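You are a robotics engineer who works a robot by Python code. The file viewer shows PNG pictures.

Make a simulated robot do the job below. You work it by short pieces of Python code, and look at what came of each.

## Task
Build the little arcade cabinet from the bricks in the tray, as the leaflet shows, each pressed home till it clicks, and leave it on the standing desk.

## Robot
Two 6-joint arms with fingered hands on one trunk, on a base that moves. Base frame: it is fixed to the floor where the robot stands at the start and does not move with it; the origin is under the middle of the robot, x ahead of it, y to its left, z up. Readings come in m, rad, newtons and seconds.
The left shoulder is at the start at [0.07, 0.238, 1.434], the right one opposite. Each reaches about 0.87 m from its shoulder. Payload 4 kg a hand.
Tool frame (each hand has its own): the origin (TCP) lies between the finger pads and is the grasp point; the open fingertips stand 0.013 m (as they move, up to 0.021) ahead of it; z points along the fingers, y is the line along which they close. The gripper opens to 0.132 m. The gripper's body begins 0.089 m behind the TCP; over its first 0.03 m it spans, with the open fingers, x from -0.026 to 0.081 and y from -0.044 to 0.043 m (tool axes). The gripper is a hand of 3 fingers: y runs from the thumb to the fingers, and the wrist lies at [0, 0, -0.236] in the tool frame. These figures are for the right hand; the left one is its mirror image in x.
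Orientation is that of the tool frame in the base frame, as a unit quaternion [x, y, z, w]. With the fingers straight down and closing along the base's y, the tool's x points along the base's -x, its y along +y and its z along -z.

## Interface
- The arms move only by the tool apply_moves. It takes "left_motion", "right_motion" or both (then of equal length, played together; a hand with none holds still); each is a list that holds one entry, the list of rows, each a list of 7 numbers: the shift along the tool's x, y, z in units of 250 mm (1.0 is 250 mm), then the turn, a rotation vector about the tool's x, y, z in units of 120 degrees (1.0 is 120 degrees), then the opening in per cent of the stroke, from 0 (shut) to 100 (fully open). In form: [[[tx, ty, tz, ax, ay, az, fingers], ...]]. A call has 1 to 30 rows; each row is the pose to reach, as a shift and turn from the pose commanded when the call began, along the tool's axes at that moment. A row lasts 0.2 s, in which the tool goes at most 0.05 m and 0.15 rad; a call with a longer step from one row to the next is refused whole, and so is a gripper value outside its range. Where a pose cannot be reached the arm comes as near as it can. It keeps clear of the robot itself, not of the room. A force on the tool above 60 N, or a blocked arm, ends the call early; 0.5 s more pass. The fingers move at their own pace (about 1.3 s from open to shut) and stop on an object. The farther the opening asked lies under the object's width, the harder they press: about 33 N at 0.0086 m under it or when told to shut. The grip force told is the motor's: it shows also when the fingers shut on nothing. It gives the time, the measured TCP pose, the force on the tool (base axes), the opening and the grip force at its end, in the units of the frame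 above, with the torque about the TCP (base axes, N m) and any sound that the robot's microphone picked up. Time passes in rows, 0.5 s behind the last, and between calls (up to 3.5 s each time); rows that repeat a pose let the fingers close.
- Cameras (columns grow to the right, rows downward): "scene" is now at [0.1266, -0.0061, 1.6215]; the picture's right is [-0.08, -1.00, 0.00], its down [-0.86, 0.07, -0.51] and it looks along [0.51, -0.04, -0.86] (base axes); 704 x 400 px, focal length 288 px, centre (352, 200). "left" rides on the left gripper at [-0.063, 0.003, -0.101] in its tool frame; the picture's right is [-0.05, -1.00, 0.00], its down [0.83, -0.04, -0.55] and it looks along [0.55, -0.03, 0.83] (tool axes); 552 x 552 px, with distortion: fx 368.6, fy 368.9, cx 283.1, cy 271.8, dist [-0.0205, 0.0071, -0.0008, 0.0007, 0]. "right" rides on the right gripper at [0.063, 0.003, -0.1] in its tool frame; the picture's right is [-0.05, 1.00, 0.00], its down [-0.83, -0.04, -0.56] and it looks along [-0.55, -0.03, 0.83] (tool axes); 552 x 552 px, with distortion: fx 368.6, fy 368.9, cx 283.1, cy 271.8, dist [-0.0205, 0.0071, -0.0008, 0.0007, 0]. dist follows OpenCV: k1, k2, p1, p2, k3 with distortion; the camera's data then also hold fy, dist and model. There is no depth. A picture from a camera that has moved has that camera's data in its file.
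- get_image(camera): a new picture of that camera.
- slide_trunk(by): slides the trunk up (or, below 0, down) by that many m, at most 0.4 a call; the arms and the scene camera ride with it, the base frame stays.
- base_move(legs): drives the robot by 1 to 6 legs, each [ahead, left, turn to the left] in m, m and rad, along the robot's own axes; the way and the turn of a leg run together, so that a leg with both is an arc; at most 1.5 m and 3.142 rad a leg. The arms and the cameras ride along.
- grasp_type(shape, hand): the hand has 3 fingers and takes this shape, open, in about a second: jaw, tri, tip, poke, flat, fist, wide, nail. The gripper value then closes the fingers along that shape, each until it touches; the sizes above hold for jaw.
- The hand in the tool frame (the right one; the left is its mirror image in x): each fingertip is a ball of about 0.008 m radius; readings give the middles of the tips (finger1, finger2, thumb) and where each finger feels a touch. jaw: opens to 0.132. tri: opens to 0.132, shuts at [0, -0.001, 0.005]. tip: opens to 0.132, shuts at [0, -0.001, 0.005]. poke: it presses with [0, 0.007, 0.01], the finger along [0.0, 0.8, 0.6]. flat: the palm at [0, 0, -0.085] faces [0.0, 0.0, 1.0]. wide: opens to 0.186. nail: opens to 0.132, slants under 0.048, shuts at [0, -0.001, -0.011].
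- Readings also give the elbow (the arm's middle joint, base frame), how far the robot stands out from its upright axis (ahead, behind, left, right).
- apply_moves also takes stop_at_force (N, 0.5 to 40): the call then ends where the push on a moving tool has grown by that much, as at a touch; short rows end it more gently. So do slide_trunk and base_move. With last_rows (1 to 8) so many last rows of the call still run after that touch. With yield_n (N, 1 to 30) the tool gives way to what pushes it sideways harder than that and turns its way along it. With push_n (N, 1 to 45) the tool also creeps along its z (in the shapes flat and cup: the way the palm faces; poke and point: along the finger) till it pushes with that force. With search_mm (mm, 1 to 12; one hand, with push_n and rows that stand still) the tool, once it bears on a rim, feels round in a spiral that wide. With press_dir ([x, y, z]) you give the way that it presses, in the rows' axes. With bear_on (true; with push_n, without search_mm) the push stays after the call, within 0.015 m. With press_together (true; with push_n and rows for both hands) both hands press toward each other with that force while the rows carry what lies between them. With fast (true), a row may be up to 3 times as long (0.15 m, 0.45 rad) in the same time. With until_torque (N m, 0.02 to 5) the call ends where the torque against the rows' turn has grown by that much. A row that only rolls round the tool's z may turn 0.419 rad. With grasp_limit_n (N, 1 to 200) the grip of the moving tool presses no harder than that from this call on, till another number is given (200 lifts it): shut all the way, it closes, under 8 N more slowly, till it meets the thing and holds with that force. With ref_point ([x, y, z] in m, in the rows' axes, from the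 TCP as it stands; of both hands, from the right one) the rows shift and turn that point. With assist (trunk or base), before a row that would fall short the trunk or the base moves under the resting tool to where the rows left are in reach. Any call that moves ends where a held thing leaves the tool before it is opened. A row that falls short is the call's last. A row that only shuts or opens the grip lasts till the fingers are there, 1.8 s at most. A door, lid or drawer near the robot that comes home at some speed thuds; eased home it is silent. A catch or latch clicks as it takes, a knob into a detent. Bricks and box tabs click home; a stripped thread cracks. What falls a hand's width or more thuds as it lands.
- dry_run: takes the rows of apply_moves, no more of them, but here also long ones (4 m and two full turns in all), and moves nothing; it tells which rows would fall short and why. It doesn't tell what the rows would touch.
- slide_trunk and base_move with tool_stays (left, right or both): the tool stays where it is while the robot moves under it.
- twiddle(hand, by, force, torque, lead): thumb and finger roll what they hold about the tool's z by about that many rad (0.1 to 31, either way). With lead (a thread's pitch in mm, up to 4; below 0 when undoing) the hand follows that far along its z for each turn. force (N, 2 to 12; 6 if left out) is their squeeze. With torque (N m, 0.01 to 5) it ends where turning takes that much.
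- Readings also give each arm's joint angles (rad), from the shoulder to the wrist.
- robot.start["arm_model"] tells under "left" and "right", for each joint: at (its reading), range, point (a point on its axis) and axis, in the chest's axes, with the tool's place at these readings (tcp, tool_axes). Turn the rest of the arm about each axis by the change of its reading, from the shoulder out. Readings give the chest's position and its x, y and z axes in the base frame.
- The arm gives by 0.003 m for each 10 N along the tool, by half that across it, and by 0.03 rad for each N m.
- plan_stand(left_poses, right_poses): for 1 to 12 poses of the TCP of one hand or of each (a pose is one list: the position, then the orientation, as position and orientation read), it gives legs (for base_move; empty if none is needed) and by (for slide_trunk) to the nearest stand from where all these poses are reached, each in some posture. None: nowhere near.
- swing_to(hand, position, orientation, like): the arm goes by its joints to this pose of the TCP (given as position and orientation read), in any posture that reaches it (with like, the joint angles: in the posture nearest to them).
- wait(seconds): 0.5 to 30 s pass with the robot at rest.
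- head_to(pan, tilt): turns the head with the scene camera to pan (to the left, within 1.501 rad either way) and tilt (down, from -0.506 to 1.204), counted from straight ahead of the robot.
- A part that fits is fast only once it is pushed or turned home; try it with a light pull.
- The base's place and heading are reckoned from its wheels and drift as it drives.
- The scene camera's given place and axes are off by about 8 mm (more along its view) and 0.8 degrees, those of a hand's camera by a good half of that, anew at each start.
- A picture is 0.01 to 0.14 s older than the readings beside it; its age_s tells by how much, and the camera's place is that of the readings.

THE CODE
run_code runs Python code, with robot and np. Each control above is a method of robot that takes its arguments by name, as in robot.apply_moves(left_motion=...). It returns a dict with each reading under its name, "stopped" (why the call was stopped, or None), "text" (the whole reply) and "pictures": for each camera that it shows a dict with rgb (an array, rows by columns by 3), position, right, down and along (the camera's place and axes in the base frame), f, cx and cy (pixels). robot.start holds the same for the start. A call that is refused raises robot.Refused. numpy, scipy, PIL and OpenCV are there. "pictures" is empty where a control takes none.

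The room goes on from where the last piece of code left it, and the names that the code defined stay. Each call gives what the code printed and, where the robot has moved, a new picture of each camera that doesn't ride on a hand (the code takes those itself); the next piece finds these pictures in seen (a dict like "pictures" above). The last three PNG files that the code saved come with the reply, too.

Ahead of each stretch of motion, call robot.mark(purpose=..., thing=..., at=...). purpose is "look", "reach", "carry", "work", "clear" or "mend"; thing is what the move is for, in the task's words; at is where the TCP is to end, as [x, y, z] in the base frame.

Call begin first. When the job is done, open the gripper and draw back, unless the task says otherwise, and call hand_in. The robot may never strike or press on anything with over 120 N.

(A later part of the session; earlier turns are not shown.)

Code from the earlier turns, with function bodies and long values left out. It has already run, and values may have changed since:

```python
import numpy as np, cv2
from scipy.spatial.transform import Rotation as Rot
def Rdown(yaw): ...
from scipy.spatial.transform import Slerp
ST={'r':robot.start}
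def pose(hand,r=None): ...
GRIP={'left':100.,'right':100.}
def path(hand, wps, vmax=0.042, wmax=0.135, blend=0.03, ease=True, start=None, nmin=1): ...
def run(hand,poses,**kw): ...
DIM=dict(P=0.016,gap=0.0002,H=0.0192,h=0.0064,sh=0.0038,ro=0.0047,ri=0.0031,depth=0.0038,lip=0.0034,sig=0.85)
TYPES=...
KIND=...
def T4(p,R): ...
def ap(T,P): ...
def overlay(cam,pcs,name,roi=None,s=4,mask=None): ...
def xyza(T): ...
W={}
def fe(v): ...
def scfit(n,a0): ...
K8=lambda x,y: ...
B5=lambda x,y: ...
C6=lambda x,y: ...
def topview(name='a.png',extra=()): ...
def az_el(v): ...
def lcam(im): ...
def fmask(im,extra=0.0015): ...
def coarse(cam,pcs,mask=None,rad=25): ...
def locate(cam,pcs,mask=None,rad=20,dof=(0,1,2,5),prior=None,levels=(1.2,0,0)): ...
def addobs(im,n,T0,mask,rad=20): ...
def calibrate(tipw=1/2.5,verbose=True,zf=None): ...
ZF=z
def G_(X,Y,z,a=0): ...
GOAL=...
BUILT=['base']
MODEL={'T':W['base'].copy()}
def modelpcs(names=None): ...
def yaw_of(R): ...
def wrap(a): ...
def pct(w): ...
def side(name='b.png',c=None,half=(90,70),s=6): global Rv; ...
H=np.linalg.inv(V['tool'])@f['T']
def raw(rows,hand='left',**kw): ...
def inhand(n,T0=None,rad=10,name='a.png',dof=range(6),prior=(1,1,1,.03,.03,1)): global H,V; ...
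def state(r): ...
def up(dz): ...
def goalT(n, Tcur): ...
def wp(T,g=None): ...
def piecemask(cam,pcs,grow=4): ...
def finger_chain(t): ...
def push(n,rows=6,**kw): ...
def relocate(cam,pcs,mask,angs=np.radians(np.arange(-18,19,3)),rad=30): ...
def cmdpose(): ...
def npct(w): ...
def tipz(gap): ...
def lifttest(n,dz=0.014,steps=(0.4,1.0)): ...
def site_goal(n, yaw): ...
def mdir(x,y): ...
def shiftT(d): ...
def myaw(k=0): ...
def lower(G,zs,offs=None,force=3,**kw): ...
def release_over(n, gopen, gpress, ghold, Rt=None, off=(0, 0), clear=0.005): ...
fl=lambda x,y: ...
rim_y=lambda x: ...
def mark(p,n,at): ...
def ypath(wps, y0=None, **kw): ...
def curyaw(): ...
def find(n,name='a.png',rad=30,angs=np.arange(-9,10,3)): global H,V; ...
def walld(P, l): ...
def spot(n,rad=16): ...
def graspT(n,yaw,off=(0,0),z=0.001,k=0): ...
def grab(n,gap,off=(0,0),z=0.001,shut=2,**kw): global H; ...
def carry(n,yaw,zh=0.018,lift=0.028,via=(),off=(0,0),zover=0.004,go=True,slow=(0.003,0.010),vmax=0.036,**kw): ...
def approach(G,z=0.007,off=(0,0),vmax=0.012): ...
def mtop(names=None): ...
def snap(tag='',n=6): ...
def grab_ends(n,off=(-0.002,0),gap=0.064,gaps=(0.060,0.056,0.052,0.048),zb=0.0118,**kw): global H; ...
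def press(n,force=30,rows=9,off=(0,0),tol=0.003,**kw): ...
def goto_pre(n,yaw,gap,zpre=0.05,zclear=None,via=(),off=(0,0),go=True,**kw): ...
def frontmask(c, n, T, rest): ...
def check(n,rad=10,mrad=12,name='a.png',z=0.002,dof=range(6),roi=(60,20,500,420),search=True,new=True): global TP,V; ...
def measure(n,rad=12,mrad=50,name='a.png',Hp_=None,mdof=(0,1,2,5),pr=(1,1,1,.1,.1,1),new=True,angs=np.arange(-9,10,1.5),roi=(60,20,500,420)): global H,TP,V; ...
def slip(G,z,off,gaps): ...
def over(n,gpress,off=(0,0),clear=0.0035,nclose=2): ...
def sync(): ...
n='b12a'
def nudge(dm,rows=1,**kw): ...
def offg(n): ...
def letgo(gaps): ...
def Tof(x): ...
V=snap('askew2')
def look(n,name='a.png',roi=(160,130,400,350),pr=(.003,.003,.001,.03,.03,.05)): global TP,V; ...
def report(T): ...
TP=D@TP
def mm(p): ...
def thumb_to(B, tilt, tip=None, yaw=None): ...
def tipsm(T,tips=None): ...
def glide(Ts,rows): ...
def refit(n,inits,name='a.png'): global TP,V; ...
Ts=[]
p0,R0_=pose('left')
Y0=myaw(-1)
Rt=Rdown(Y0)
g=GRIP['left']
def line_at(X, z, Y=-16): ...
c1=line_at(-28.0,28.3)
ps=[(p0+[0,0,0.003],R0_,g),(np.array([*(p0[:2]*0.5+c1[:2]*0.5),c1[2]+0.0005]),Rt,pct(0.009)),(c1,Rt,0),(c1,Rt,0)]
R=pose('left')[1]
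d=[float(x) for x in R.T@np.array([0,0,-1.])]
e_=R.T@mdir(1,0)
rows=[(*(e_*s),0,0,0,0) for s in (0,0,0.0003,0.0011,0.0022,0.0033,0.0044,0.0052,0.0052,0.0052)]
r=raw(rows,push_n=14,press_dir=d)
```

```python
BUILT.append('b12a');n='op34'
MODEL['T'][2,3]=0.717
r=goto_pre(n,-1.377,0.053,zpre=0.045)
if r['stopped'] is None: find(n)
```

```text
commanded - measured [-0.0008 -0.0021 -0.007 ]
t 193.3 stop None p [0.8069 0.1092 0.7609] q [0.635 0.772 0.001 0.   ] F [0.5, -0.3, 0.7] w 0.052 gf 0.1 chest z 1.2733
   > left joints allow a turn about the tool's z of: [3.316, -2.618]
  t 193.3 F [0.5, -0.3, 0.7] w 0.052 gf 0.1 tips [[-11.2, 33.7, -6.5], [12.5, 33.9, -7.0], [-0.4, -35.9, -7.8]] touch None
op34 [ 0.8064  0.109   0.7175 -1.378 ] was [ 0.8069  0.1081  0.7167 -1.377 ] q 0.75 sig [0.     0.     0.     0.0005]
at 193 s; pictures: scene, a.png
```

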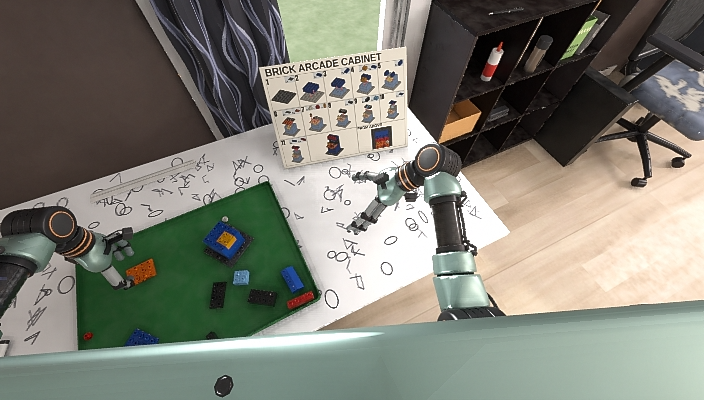

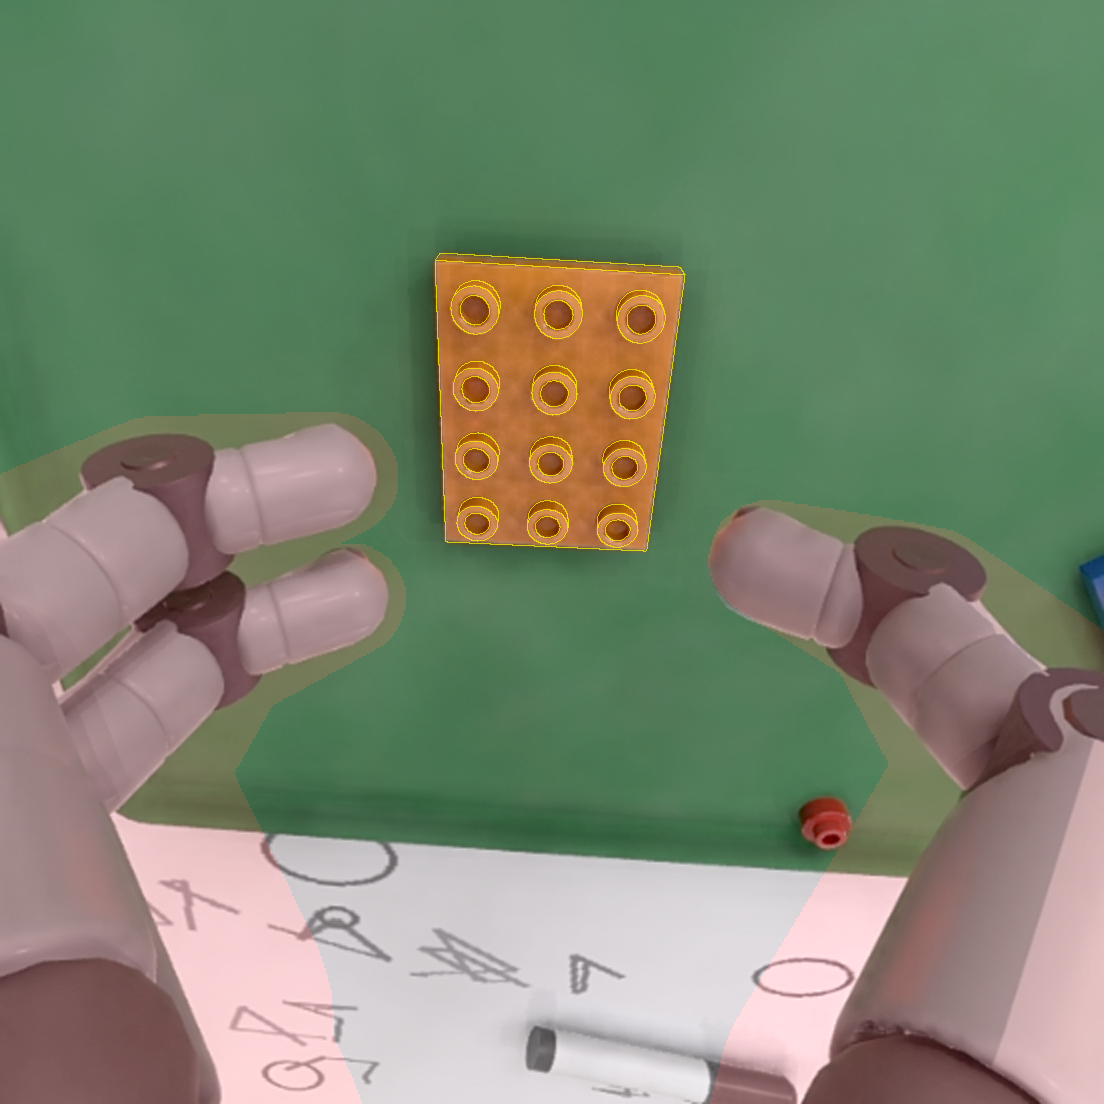

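```python
def grab_flat(n,gap,gap2=None,off=(0,0),zb=0.0108,still=2,shut=2,yaw=None,force=3,lim=5):
    global H
    p0,R0_=sync();zf=0.5*(ZF+W[n][2,3]);Tg=graspT(n,curyaw() if yaw is None else yaw,off,zf-ZF+zb+tipz(gap));R=Tg[:3,:3]
    mid=Tg[:3,3]+[0,0,min(0.022,(p0[2]-Tg[2,3])*0.55)]
    ps=path('left',[(mid,R,pct(gap)),(Tg[:3,3],R,pct(gap))],vmax=0.02,blend=0.008)
    if gap2: ps.append((Tg[:3,3]+[0,0,tipz(gap2)-tipz(gap)-0.0005],R,pct(gap2)))
    mark('reach',n,ps[-1][0]);r=run('left',ps);state(r)
    g=GRIP['left'];d=[float(x) for x in pose('left')[1].T@np.array([0,0,-1.])]
    r=raw([(0,0,0,0,0,0,g)]*still+[(0,0,0,0,0,0,0)]*shut,push_n=force,press_dir=d,grasp_limit_n=lim);state(r)
    H=np.linalg.inv(T4(*pose('left')))@W[n];return r
r=grab_flat(n,0.053,0.0498,off=(0,0.0002))
T=inhand(n,rad=14,prior=(1,1,1,.1,.1,1));side()
```

```text
t 194.8 stop None p [0.8077 0.1088 0.7157] q [ 0.636  0.772  0.003 -0.002] F [-1.3, 0.1, 1.2] w 0.0516 gf 0.0 chest z 1.2733
   > left joints allow a turn about the tool's z of: [3.316, -2.618]
  t 194.8 F [-1.3, 0.1, 1.2] w 0.0516 gf 0.0 tips [[-11.8, 31.6, -8.1], [12.4, 31.8, -7.7], [-0.6, -32.3, -10.7]] touch None
t 196.4 stop None p [0.8082 0.1078 0.7154] q [ 0.636  0.772  0.003 -0.002] F [-1.1, -0.1, 3.7] w 0.0412 gf 5.2 chest z 1.2743
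   > left_mean force: [-0.3, 0.04, 1.44]
   > left_touch: [[-0.0121, 0.0244, -0.0077], [0.011, 0.0239, -0.0058], [0.0006, -0.0237, -0.0064]]
   > right_mean force: [-0.12, 0.04, -0.08]
   > left joints allow a turn about the tool's z of: [3.316, -2.618]
   tips [[-0.0119, 0.0296, -0.0106], [0.012, 0.0292, -0.0113], [0.0007, -0.0299, -0.0125]]
  t 196.4 F [-1.1, -0.1, 3.7] w 0.0412 gf 5.2 tips [[-11.9, 29.6, -10.6], [12.0, 29.2, -11.3], [0.7, -29.9, -12.5]] touch [[-0.0121, 0.0244, -0.0077], [0.011, 0.0239, -0.0058], [0.0006, -0.0237, -0.0064]]
in tool [ 0.0006  0.0008 -0.0015] tilt [-0.001   0.0035] yaw 0.0053 world [ 0.808   0.1078  0.7163 -1.3728] q 0.69
at 196 s; pictures: scene, a.png, b.png
```

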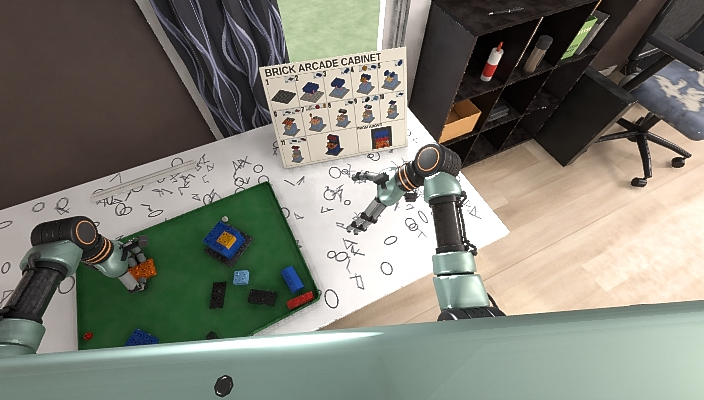

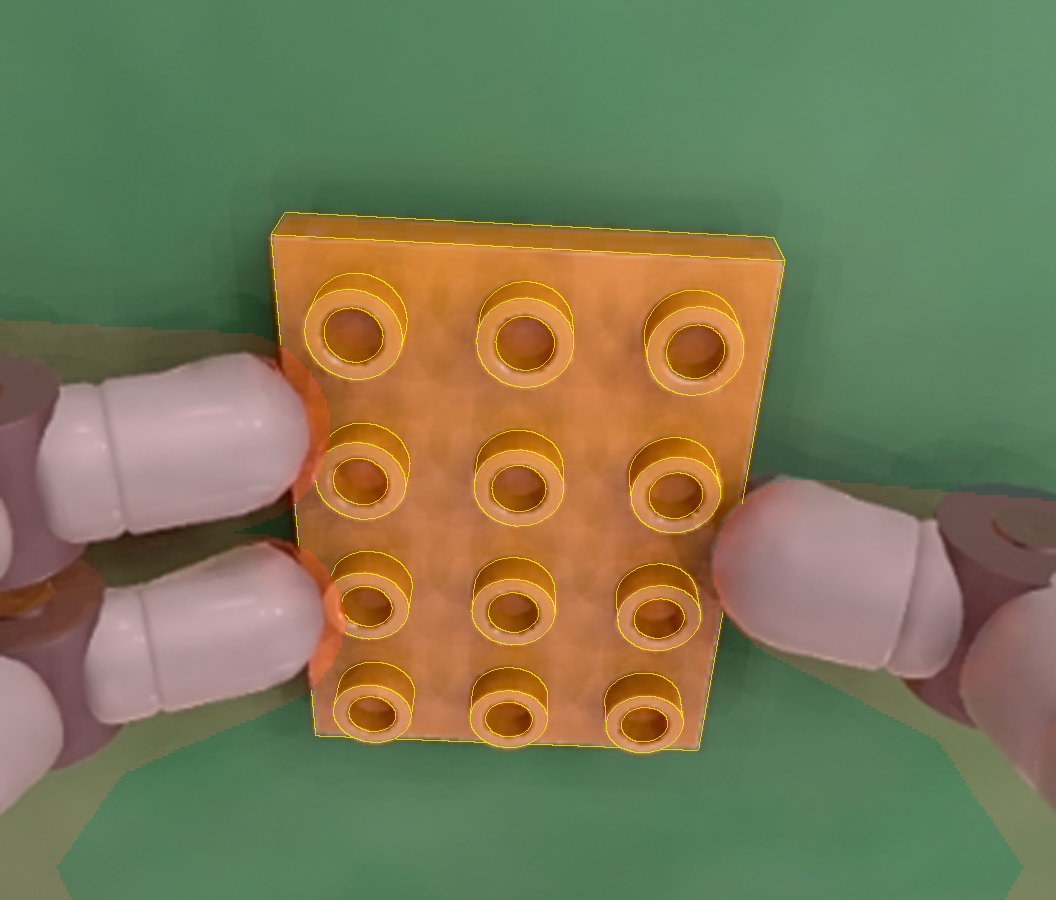

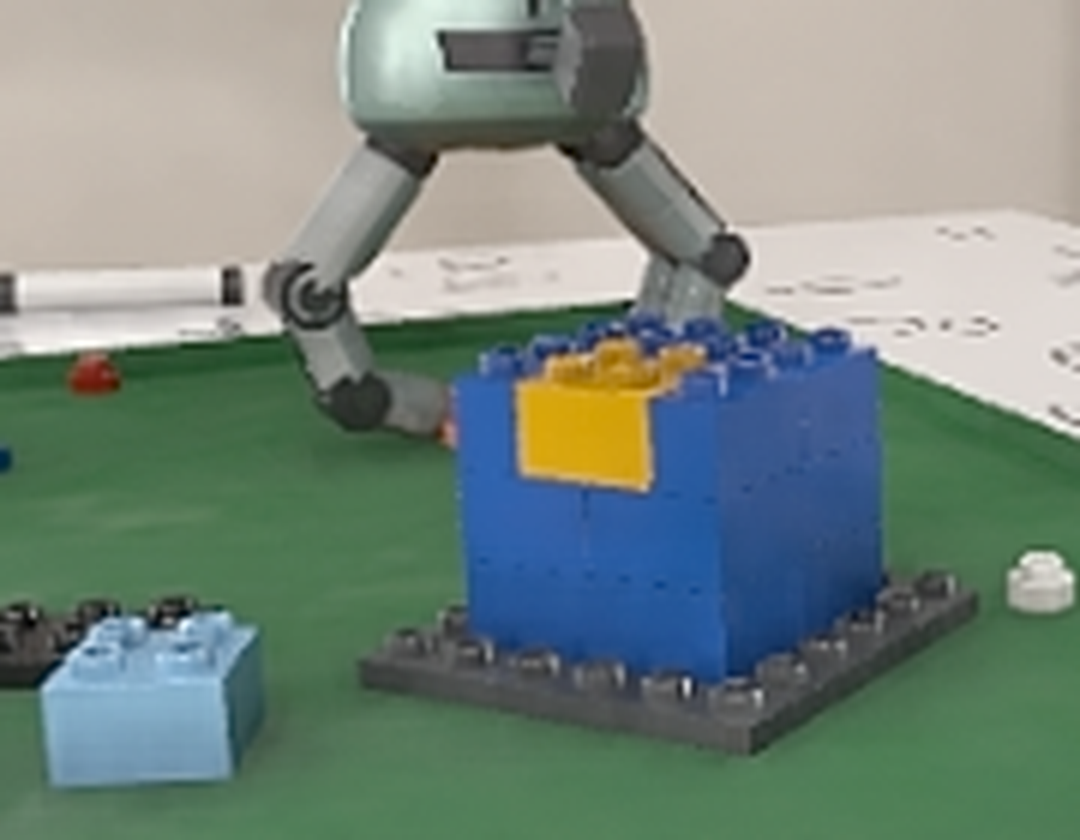

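```python
r=carry(n,myaw(0),zh=0.012,slow=(0.003,0.009,0.017),lift=0.036,zover=0.005)
if r['stopped'] is None:
    G=measure(n,rad=16,mrad=50)
side()
```

```text
commanded - measured [ 0.0016  0.0002 -0.0023]
t 200.0 stop None p [ 0.79   -0.1338  0.791 ] q [ 0.405  0.914  0.003 -0.001] F [-1.3, -0.9, 0.2] w 0.0405 gf 4.9 chest z 1.2742
   > left_touch: [[-0.0141, 0.0248, -0.0029], [0.0089, 0.0268, -0.0037], [0.0001, -0.0217, -0.0036]]
   > left joints allow a turn about the tool's z of: [4.014, -1.92]
  t 200.0 F [-1.3, -0.9, 0.2] w 0.0405 gf 4.9 tips [[-11.0, 29.1, -10.8], [12.0, 29.2, -11.3], [-0.1, -28.1, -11.7]] touch [[-0.0141, 0.0248, -0.0029], [0.0089, 0.0268, -0.0037], [0.0001, -0.0217, -0.0036]]
held: in tool [0.0007 0.0026 0.0004] tilt [-0.0085  0.0504] q 0.63 []
model [ 0.8075 -0.1193  0.7179 -0.8301] moved [-0.001  -0.0023  0.0009 -0.0009] q 0.57
piece vs goal (model axes) mm [-0.71  2.64 10.08] rot [-0.0454  0.0102 -0.0057]
at 200 s; pictures: scene, a.png, b.png
```

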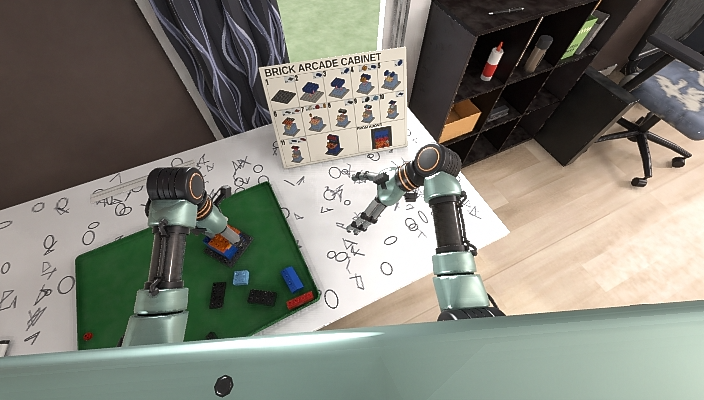

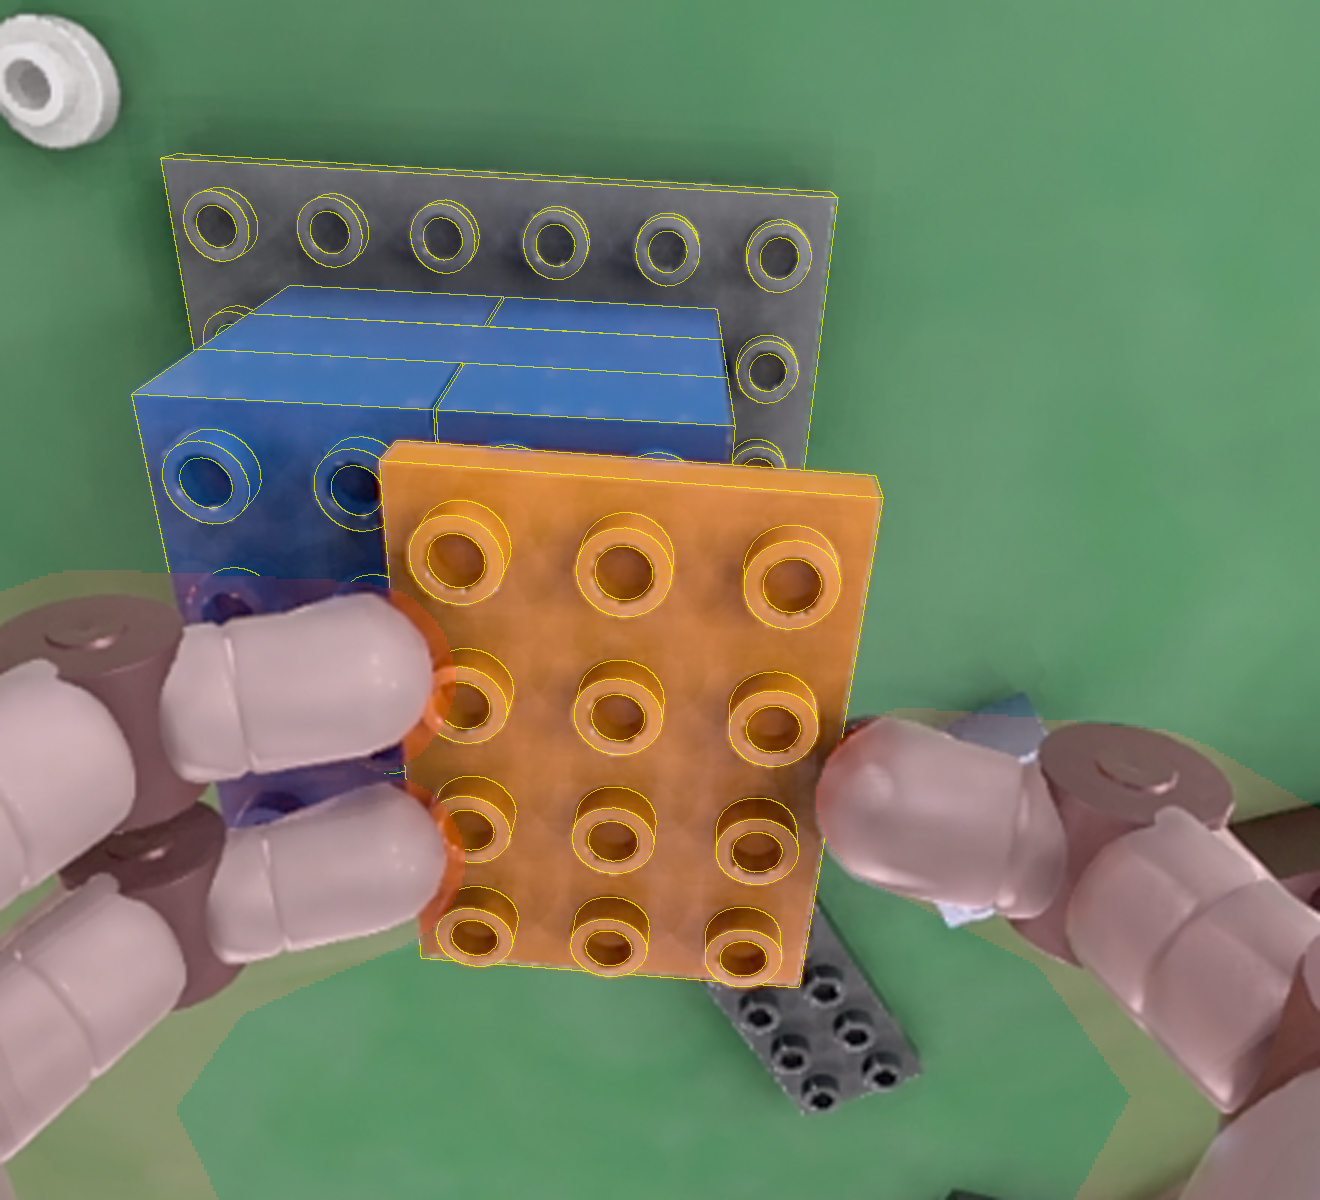

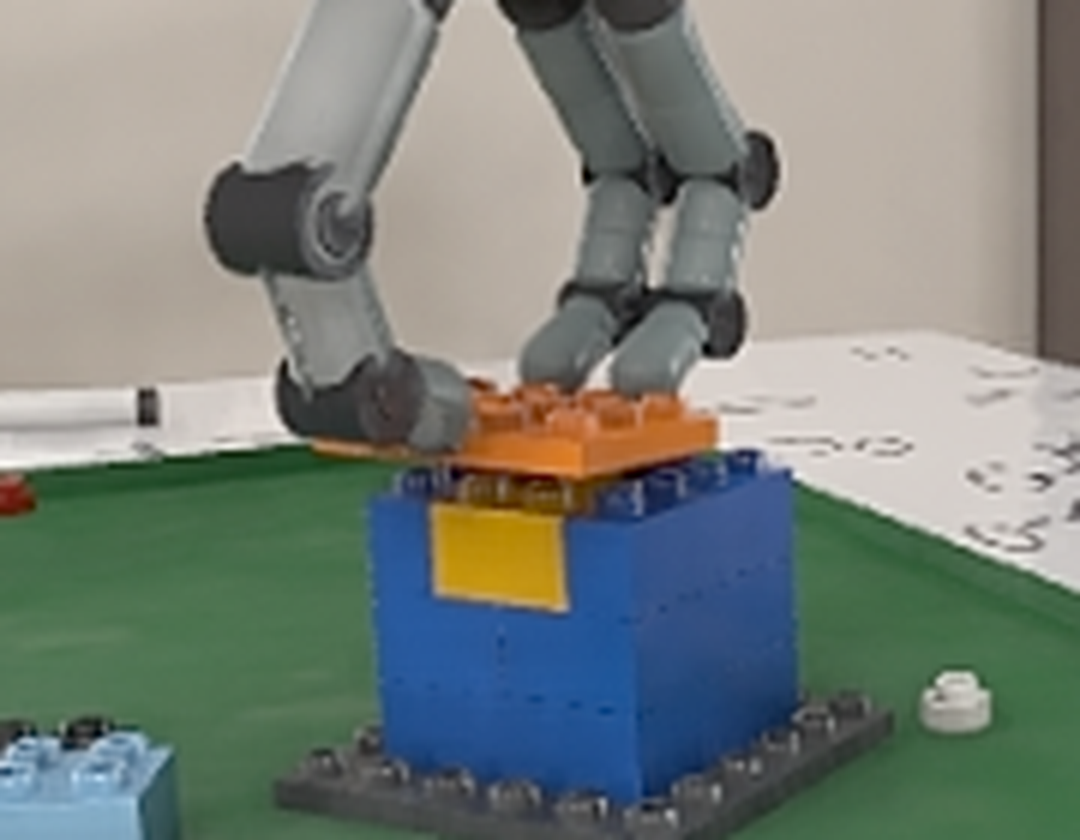

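```python
r=lower(G,[0.0085,0.0062],offs=[(-0.0002,0.0003)]*2,force=None)
G=measure(n,mrad=12,angs=[-1.5,0,1.5],name=None)
r=lower(G,[0.0048,0.0036,0.0026],offs=[(-0.0003,0)]*3,force=2.5)
G=measure(n,mrad=0);side()
```

```text
t 200.8 stop None p [ 0.7902 -0.1346  0.7875] q [0.401 0.916 0.019 0.012] F [-0.7, 0.0, -0.6] w 0.0405 gf 5.1 chest z 1.2742
   > left_touch: [[-0.0148, 0.0254, -0.0027], [0.0085, 0.0258, -0.0036], [-0.0004, -0.0223, -0.0041]]
   > left joints allow a turn about the tool's z of: [4.014, -1.92]
  t 200.8 F [-0.7, 0.0, -0.6] w 0.0405 gf 5.1 tips [[-11.0, 29.1, -10.8], [12.0, 29.2, -11.3], [-0.1, -28.1, -11.7]] touch [[-0.0148, 0.0254, -0.0027], [0.0085, 0.0258, -0.0036], [-0.0004, -0.0223, -0.0041]]
held: in tool [0.0007 0.0026 0.0004] tilt [-0.008   0.0504] q 0.64 []
model [ 0.8088 -0.1178  0.7168 -0.8307] moved [ 0.0013  0.0016 -0.0012 -0.0006] q 0.57
piece vs goal (model axes) mm [-0.19  0.68  6.59] rot [-0.0069 -0.0025  0.003 ]
t 201.7 stop None p [ 0.7894 -0.1367  0.7848] q [0.401 0.916 0.024 0.012] F [-0.6, 0.8, 2.8] w 0.0406 gf 5.0 chest z 1.2742
   > left_touch: [[-0.0141, 0.0253, -0.0036], [0.0088, 0.0256, -0.0031], [0.0, -0.0221, -0.0043]]
   > left joints allow a turn about the tool's z of: [4.014, -1.92]
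  t 201.7 F [-0.6, 0.8, 2.8] w 0.0406 gf 5.0 tips [[-11.0, 29.1, -10.8], [12.0, 29.2, -11.3], [-0.1, -28.1, -11.7]] touch [[-0.0141, 0.0253, -0.0036], [0.0088, 0.0256, -0.0031], [0.0, -0.0221, -0.0043]]
held: in tool [0.0007 0.0026 0.0004] tilt [-0.009   0.0512] q 0.62 []
model [ 0.8076 -0.118   0.717  -0.829 ] moved [-0.0012 -0.0003  0.0002  0.0017] q 0.58
piece vs goal (model axes) mm [-0.16  0.3   3.21] rot [0.0004 0.004  0.0007]
at 202 s; pictures: scene, a.png, b.png
```

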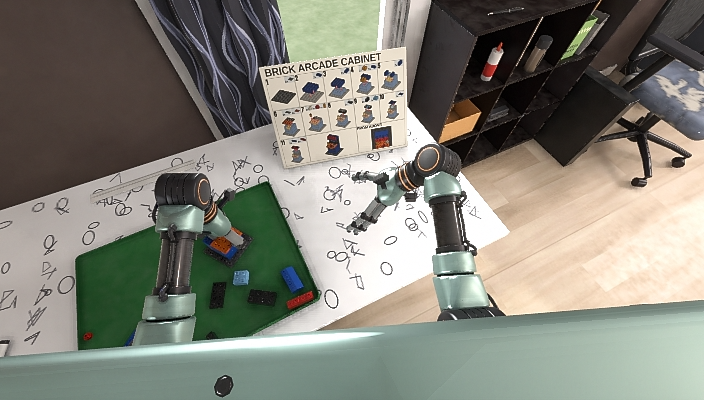

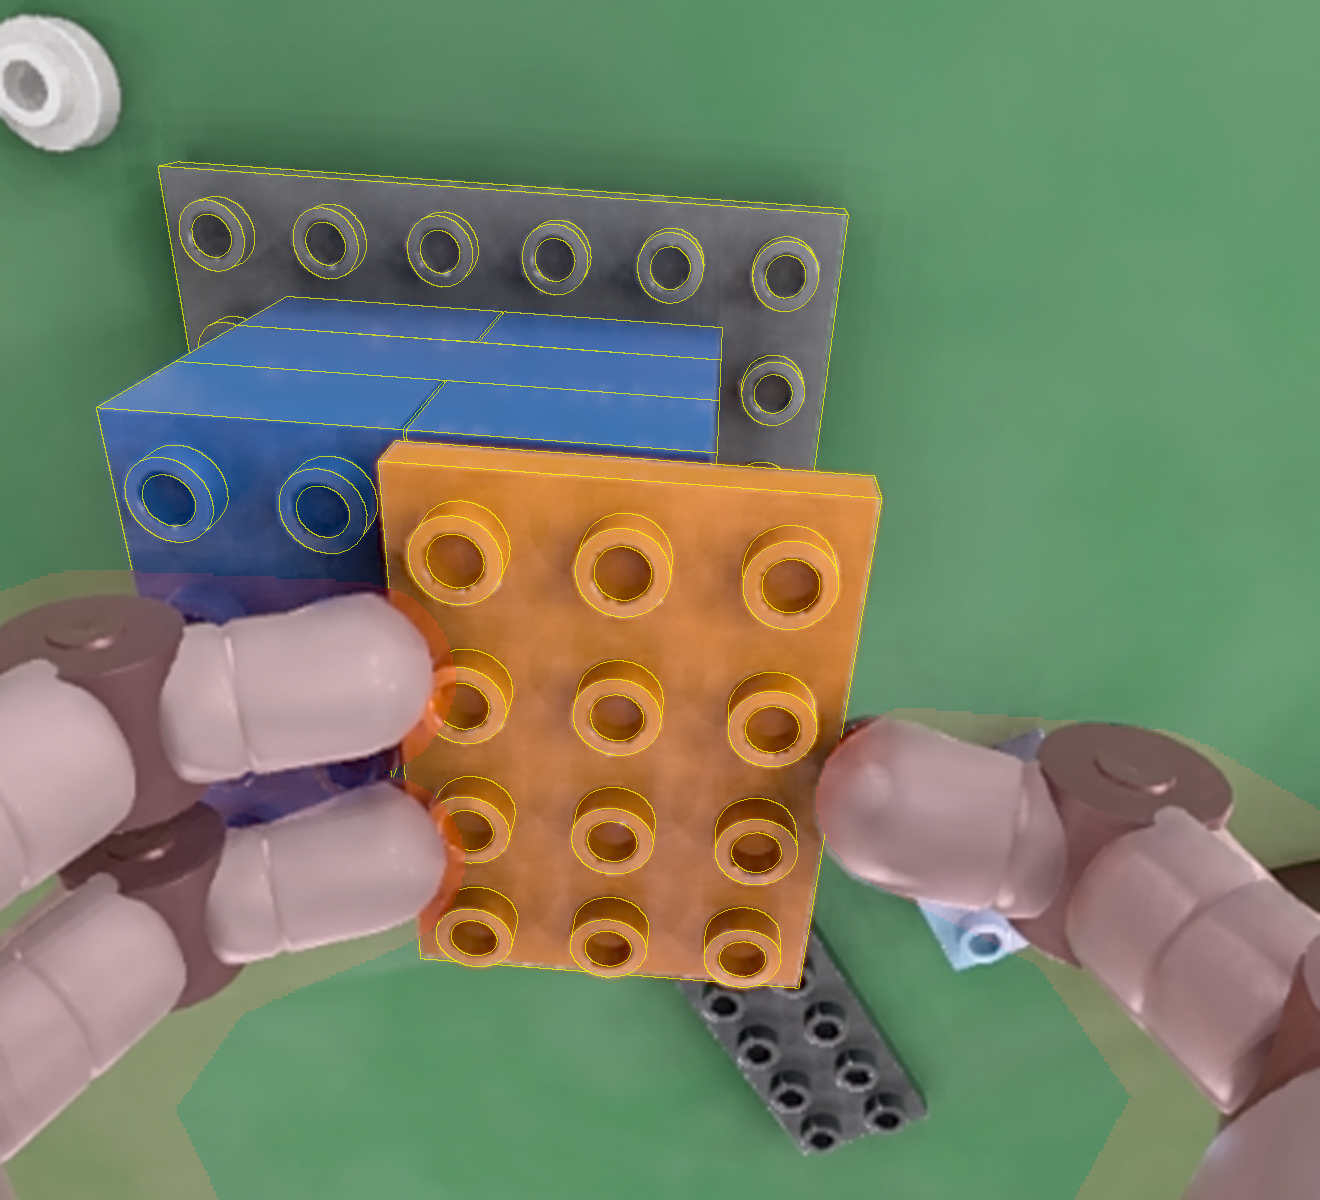

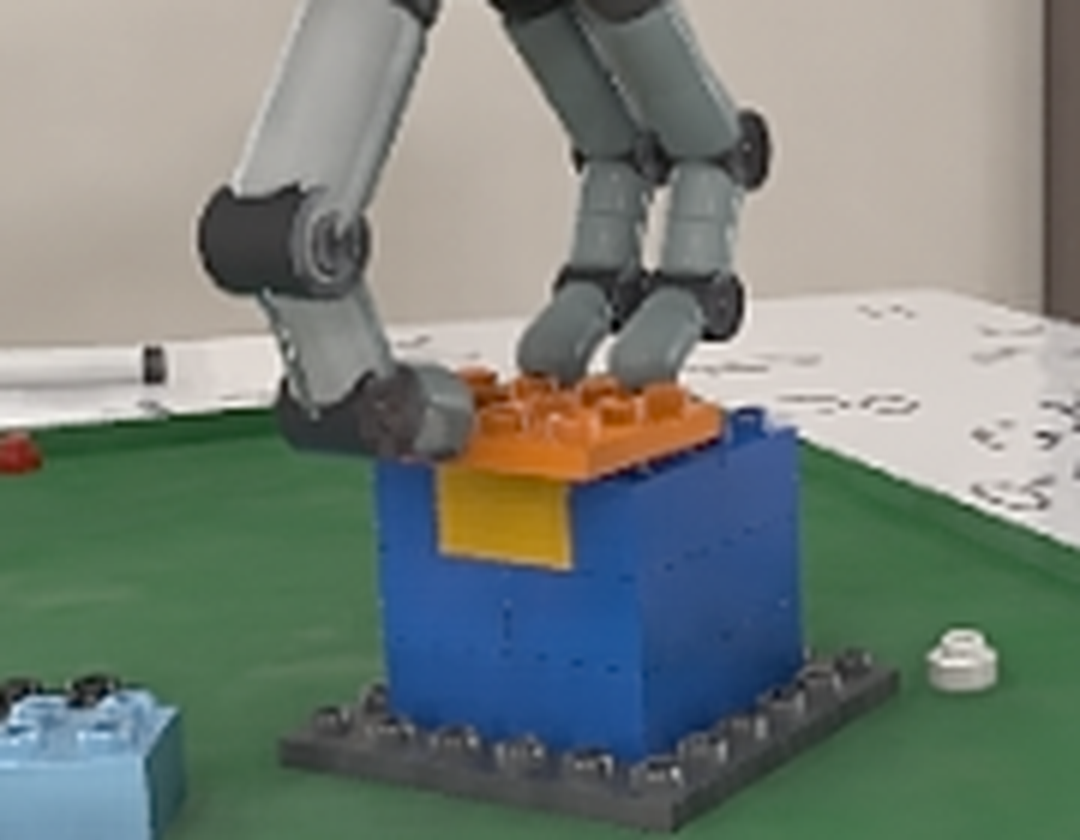

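```python
def release2(n,gaps,gpress,off=(0,0),yaw=None,dz0=0.0004,clear=0.0005):
    # ease open where it stands, rise straight past the studs, then narrow the fingers over the press point
    G=goalT(n,TP);hgt=DIM[TYPES[KIND[n]][2]];p0,R0_=pose('left')
    Rt=Rdown(min((xyza(G)[3]+k*np.pi/2 for k in range(-4,5)),key=lambda a:abs(wrap(a-yaw_of(R0_))))) if yaw is None else Rdown(yaw)
    ztop=G[2,3]+0.0032+hgt+0.004;gopen=gaps[-1];ex=tipz(gopen)+0.011
    c=np.array([*(G[:2,3]+mdir(*off)[:2]),ztop+clear])+Rt@np.array([0,0.001,0])
    ps=[(p0+[0,0,dz0+max(0,tipz(w)-tipz(gaps[0]))],R0_,pct(w)) for w in gaps]
    hi=max(c[2]+0.0025+ex,ps[-1][0][2]+0.002);GRIP['left']=pct(gopen)
    ps+=path('left',[(np.array([*p0[:2],hi]),R0_,pct(gopen))],start=ps[-1][:2],vmax=0.011,ease=False)
    n_=max(2,int(np.ceil((gopen-gpress)/0.014)),int(np.ceil(np.linalg.norm(Rot.from_matrix(R0_.T@Rt).as_rotvec())/0.14)));sl=Slerp([0,1],Rot.from_matrix([R0_,Rt]))
    for i in range(1,n_+1):
        u=i/n_;w=gopen+(gpress-gopen)*u
        ps.append((np.array([*(p0[:2]+(c[:2]-p0[:2])*min(1,1.3*u)),c[2]+0.0025*min(1,(1-u)*3+0.3)+tipz(min(gopen,w+0.012))+0.011]),sl(u).as_matrix(),pct(w)))
    ps.append((c,Rt,pct(gpress)))
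    mark('work',n,c-[0,0,0.009]);r=run('left',ps);state(r);return r
r=release2(n,(0.044,0.050),0.011,off=(0,0.008))
e=check(n,z=0.003);side()
```

```text
t 203.8 stop None p [ 0.7979 -0.1289  0.7945] q [0.403 0.915 0.004 0.002] F [0.1, 0.3, -0.4] w 0.0177 gf 0.6 chest z 1.2742
   > left joints allow a turn about the tool's z of: [4.014, -1.92]
  t 203.8 F [0.1, 0.3, -0.4] w 0.0177 gf 0.6 tips [[-11.8, 15.1, -10.8], [12.5, 15.2, -10.5], [0.9, -18.3, -12.4]] touch None
model [ 0.8156 -0.1113  0.7177 -0.8234] q 0.48 | off goal (model axes) mm [2.12 0.35 5.64] rot [ 0.1841  0.0309 -0.0054] q 0.22 []
at 204 s; pictures: scene, a.png, b.png
```

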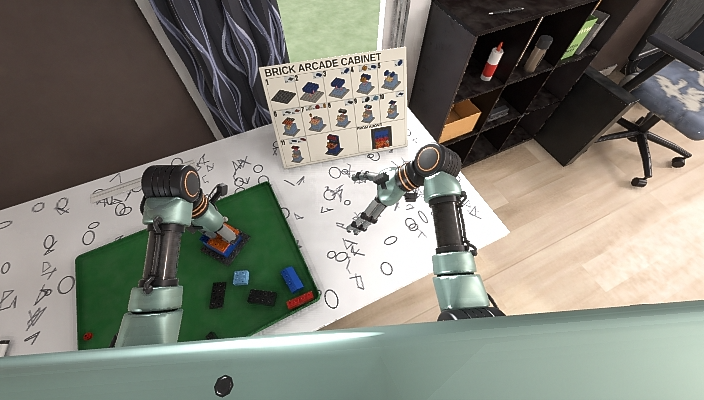

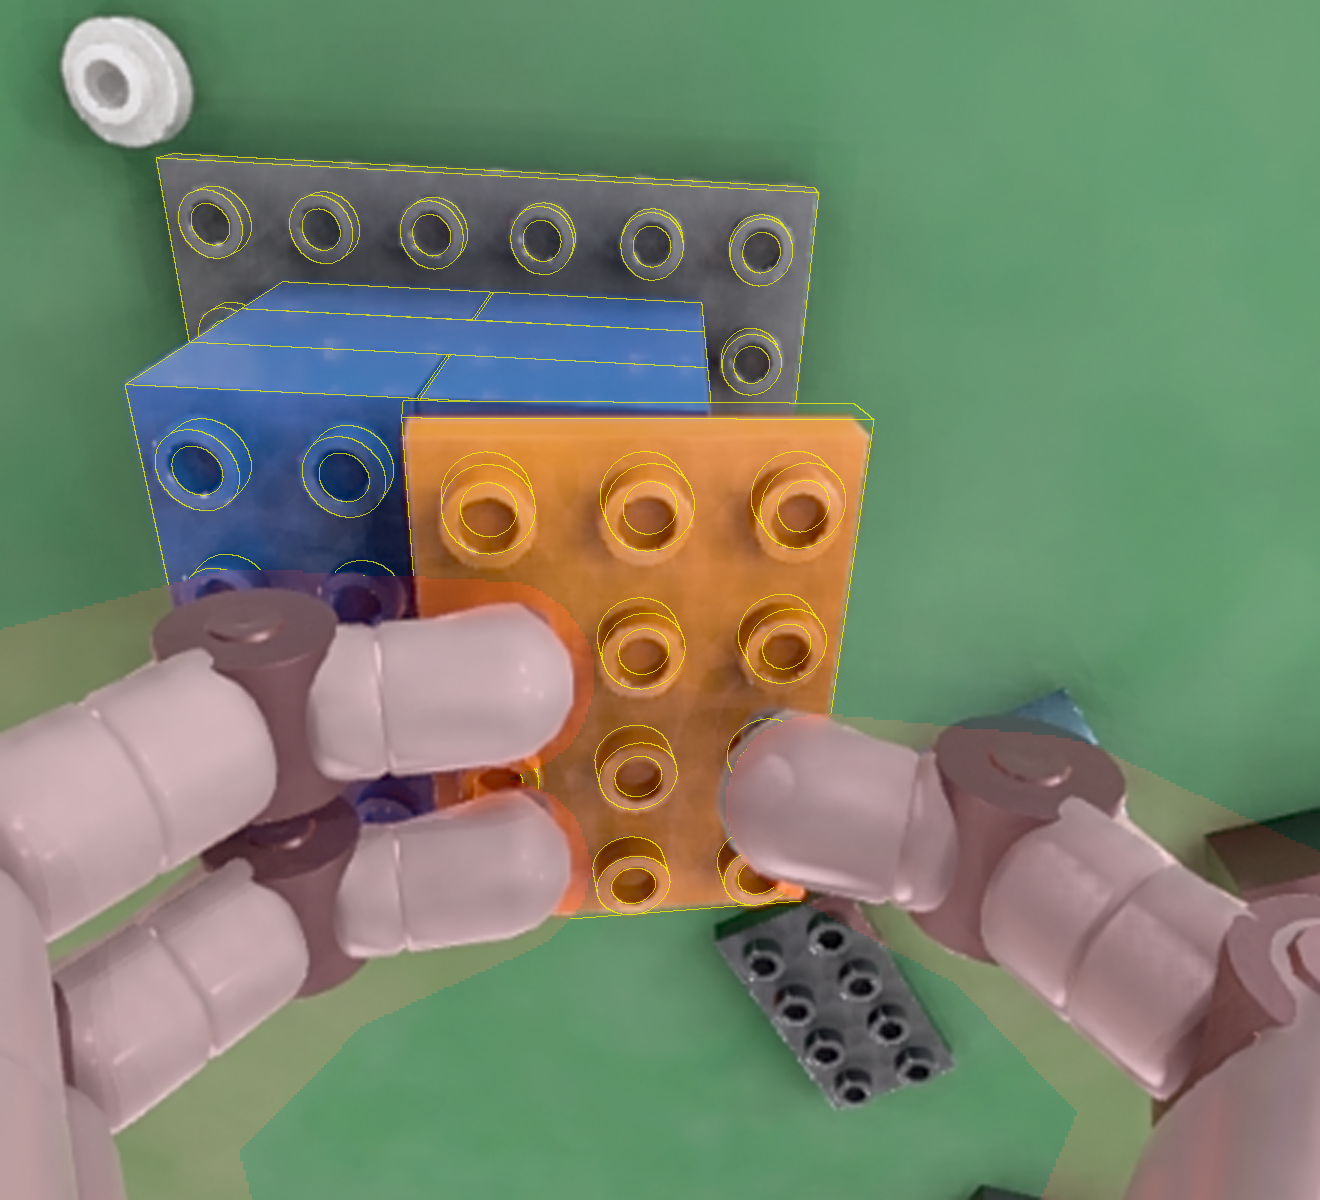

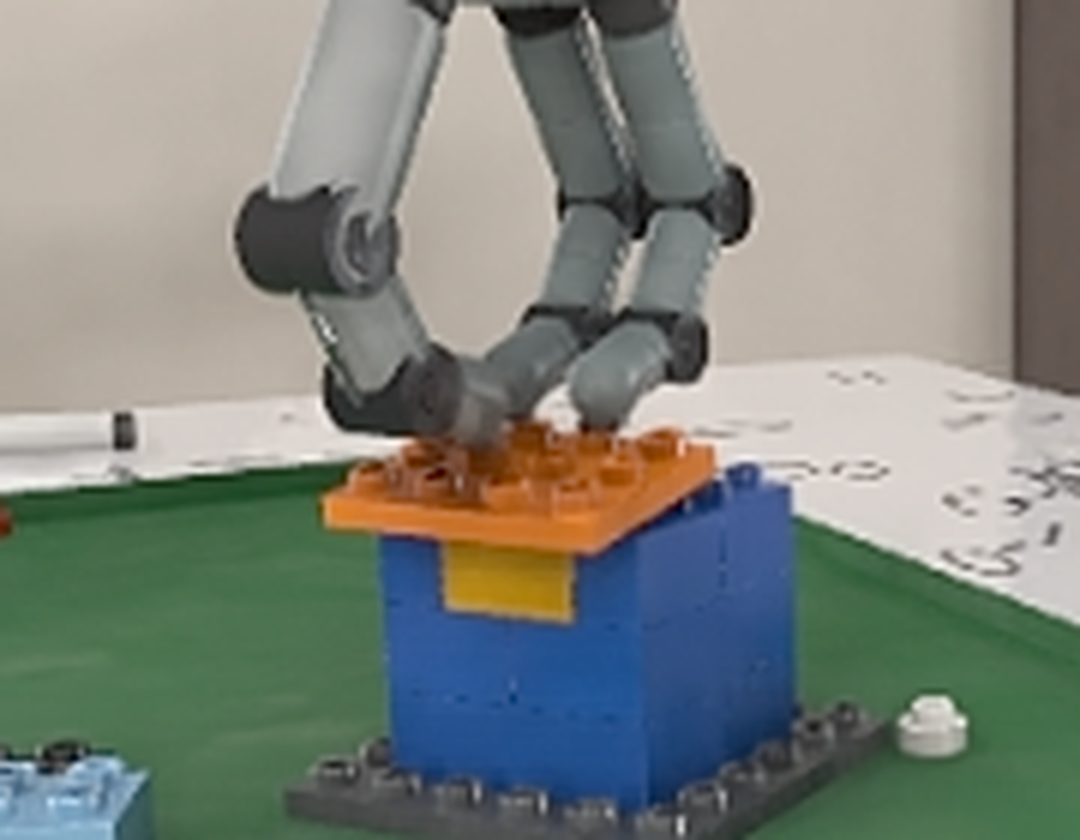

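```python
def refit2(n,inits,name='a.png',roi=(60,20,500,420)):
    global V,TP
    V=snap(n);c=lcam(V);mk=fmask(V);Gp=GOAL[n]
    g=locate(c,modelpcs(),mk&piecemask(c,[(KIND[n],TP)],14),14,prior=[.003,.003,.0015,1,1,.03],levels=(2,1.2,0,0));MODEL['T']=g['D']@MODEL['T'];print('model',xyza(MODEL['T']),round(float(g['q']),2))
    best=None
    for x in inits:
        T0=MODEL['T']@T4(Gp[:3,3]+np.array(x[:3])/1000,Rot.from_rotvec(x[3:]).as_matrix()@Gp[:3,:3])
        f=locate(c,[(KIND[n],T0)],mk,8,dof=range(6),prior=[.003,.003,.002,.1,.1,.1],levels=(2,1.2,0,0))
        if best is None or f['q']>best['q']: best=f
    TP=best['T'];E=np.linalg.inv(MODEL['T'])@TP
    print('q',best['q'],'off',np.round((E[:3,3]-Gp[:3,3])*1000,2),'rot',Rot.from_matrix(E[:3,:3]@Gp[:3,:3].T).as_rotvec())
    print('tips',np.round((ap(np.linalg.inv(MODEL['T'])@V['tool'],np.array(ST['r']['left_fingertips']))-[0,0,Gp[2,3]])*1000,1).tolist())
    overlay(c,modelpcs()+[(KIND[n],TP)],name,roi=roi,s=3,mask=mk)
    return E
Vold=V
E=refit2(n,[(0,0,3.5,rx,0,0) for rx in(0.1,0.2,0.3)]);side(half=(60,45),s=9)
print(np.abs(V['rgb'].astype(float)-Vold['rgb']).mean())
```

```text
model [ 0.8157 -0.1116  0.7181 -0.8219] 0.56
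q 0.5979259 off [0.03 0.38 3.44] rot [0.1597 0.0055 0.0032]
tips [[11.5, -11.0, 24.8], [-12.8, -10.7, 24.5], [-1.6, -44.3, 26.1]]
3.953175322061192
at 204 s; pictures: a.png, b.png
```

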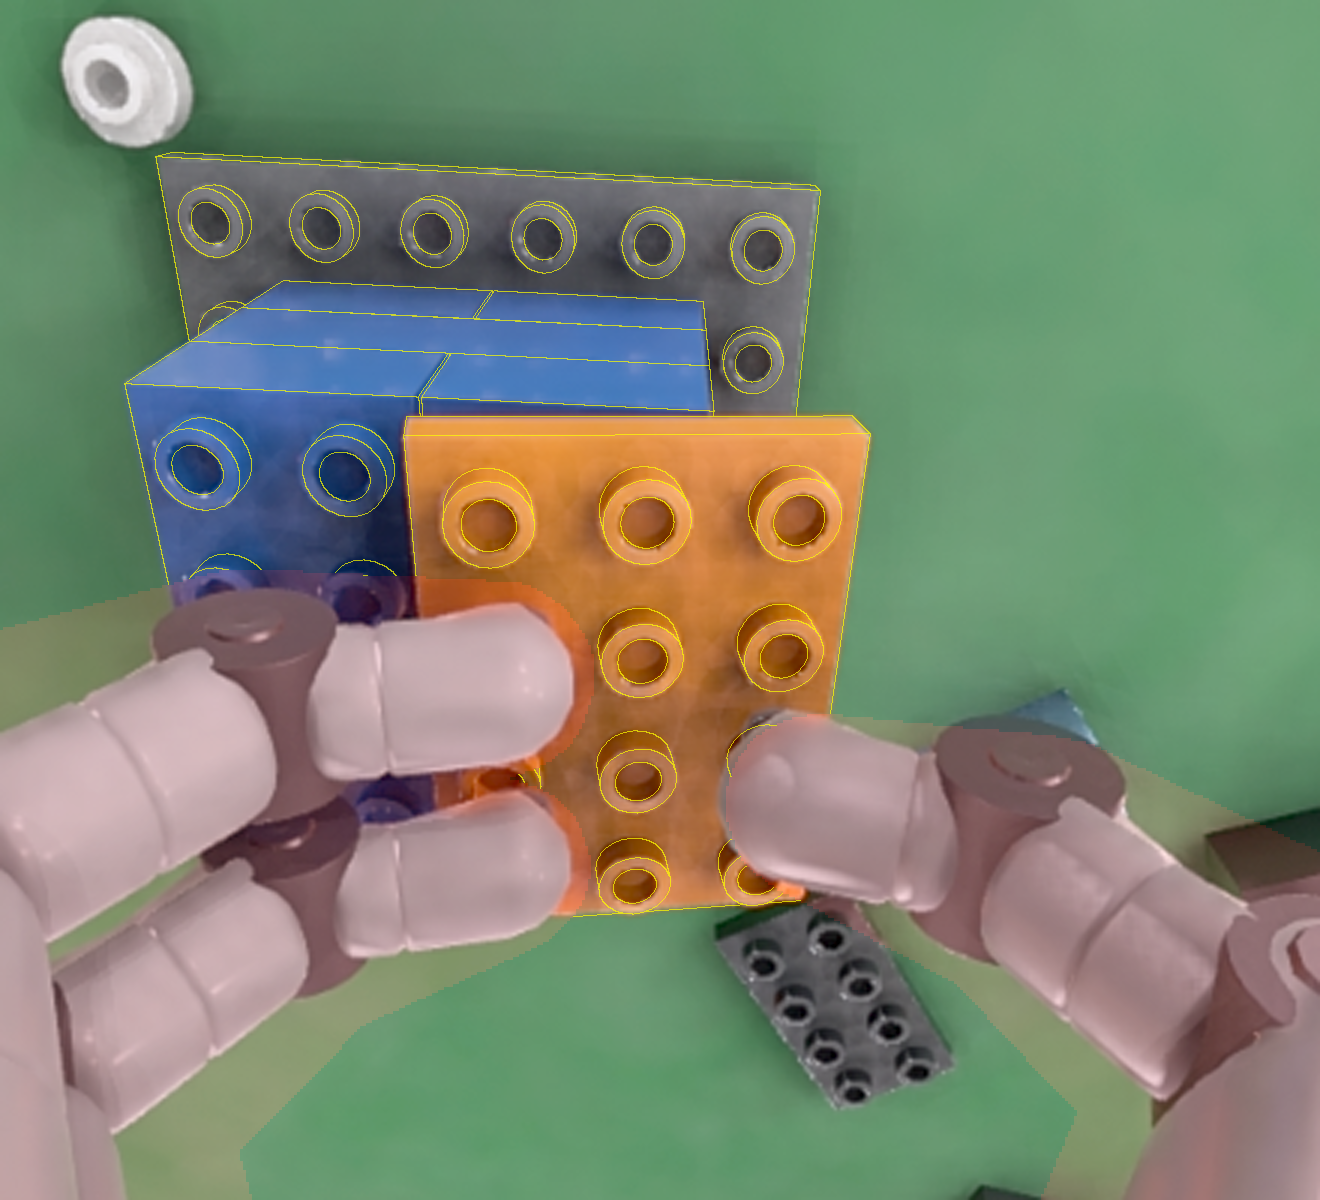

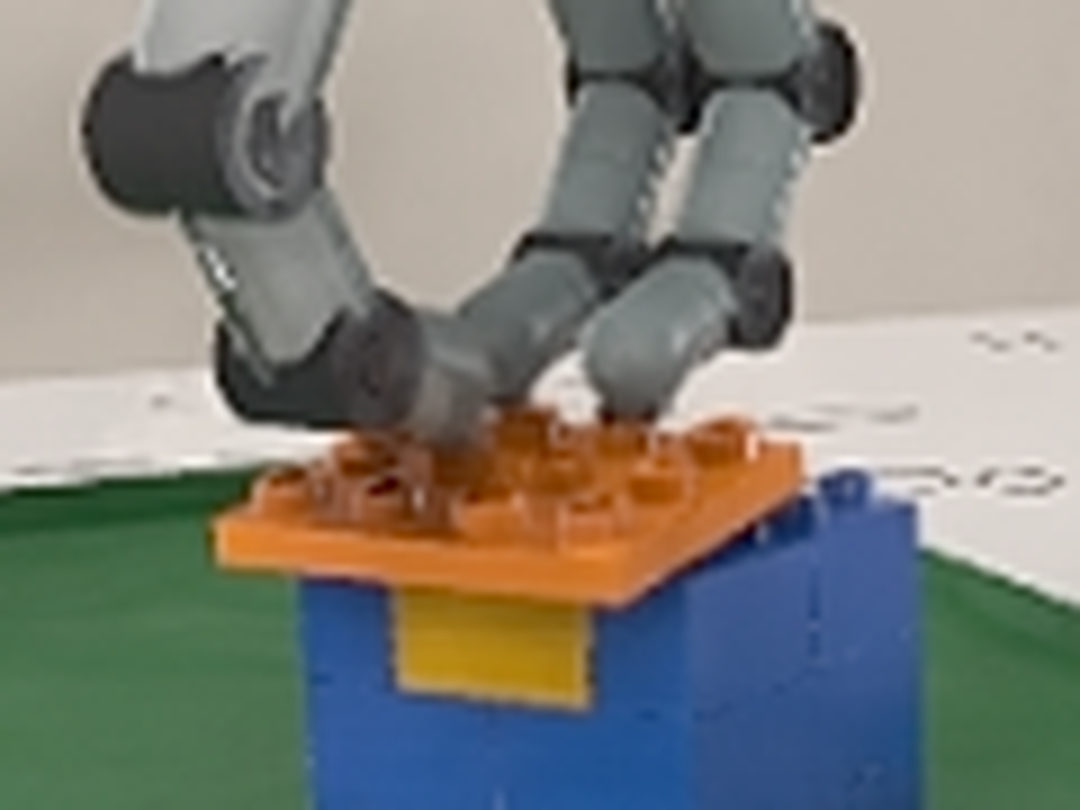

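```python
Gm=GOAL[n];spot('white')
p0,R0_=pose('left');Rt=Rdown(myaw(0))
c1=mm((0,-15.5,11.8))+Rt@np.array([0,0.001,0])
print(p0,c1)
ps=path('left',[(c1,Rt,pct(0.011))],vmax=0.004,ease=False,nmin=3)
r=run('left',ps);state(r)
E=refit2(n,[(0,0.3,3.4,rx,0,0) for rx in(0.0,0.08)]);side(half=(60,45),s=9)
```

```text
white [ 0.892  -0.118   0.7167 -1.7936] [ 0.0014 -0.001   0.      0.    ] 0.9
[ 0.7963 -0.1289  0.796 ] [ 0.805  -0.1215  0.7939]
t 205.0 stop None p [ 0.8058 -0.1198  0.7918] q [ 0.399  0.917 -0.002  0.   ] F [-0.4, -0.1, -0.8] w 0.0111 gf 0.0 chest z 1.2742
   > left joints allow a turn about the tool's z of: [4.014, -1.92]
  t 205.0 F [-0.4, -0.1, -0.8] w 0.0111 gf 0.0 tips [[-11.6, 14.1, -9.8], [11.7, 14.1, -9.1], [-0.3, -14.6, -12.8]] touch None
model [ 0.8145 -0.1118  0.7174 -0.8197] 0.55
q 0.57320124 off [-0.13  0.19  3.14] rot [0.0485 0.0073 0.0039]
tips [[10.5, 0.4, 20.9], [-12.8, 0.4, 20.1], [-0.9, -28.3, 23.9]]
at 205 s; pictures: scene, a.png, b.png
```

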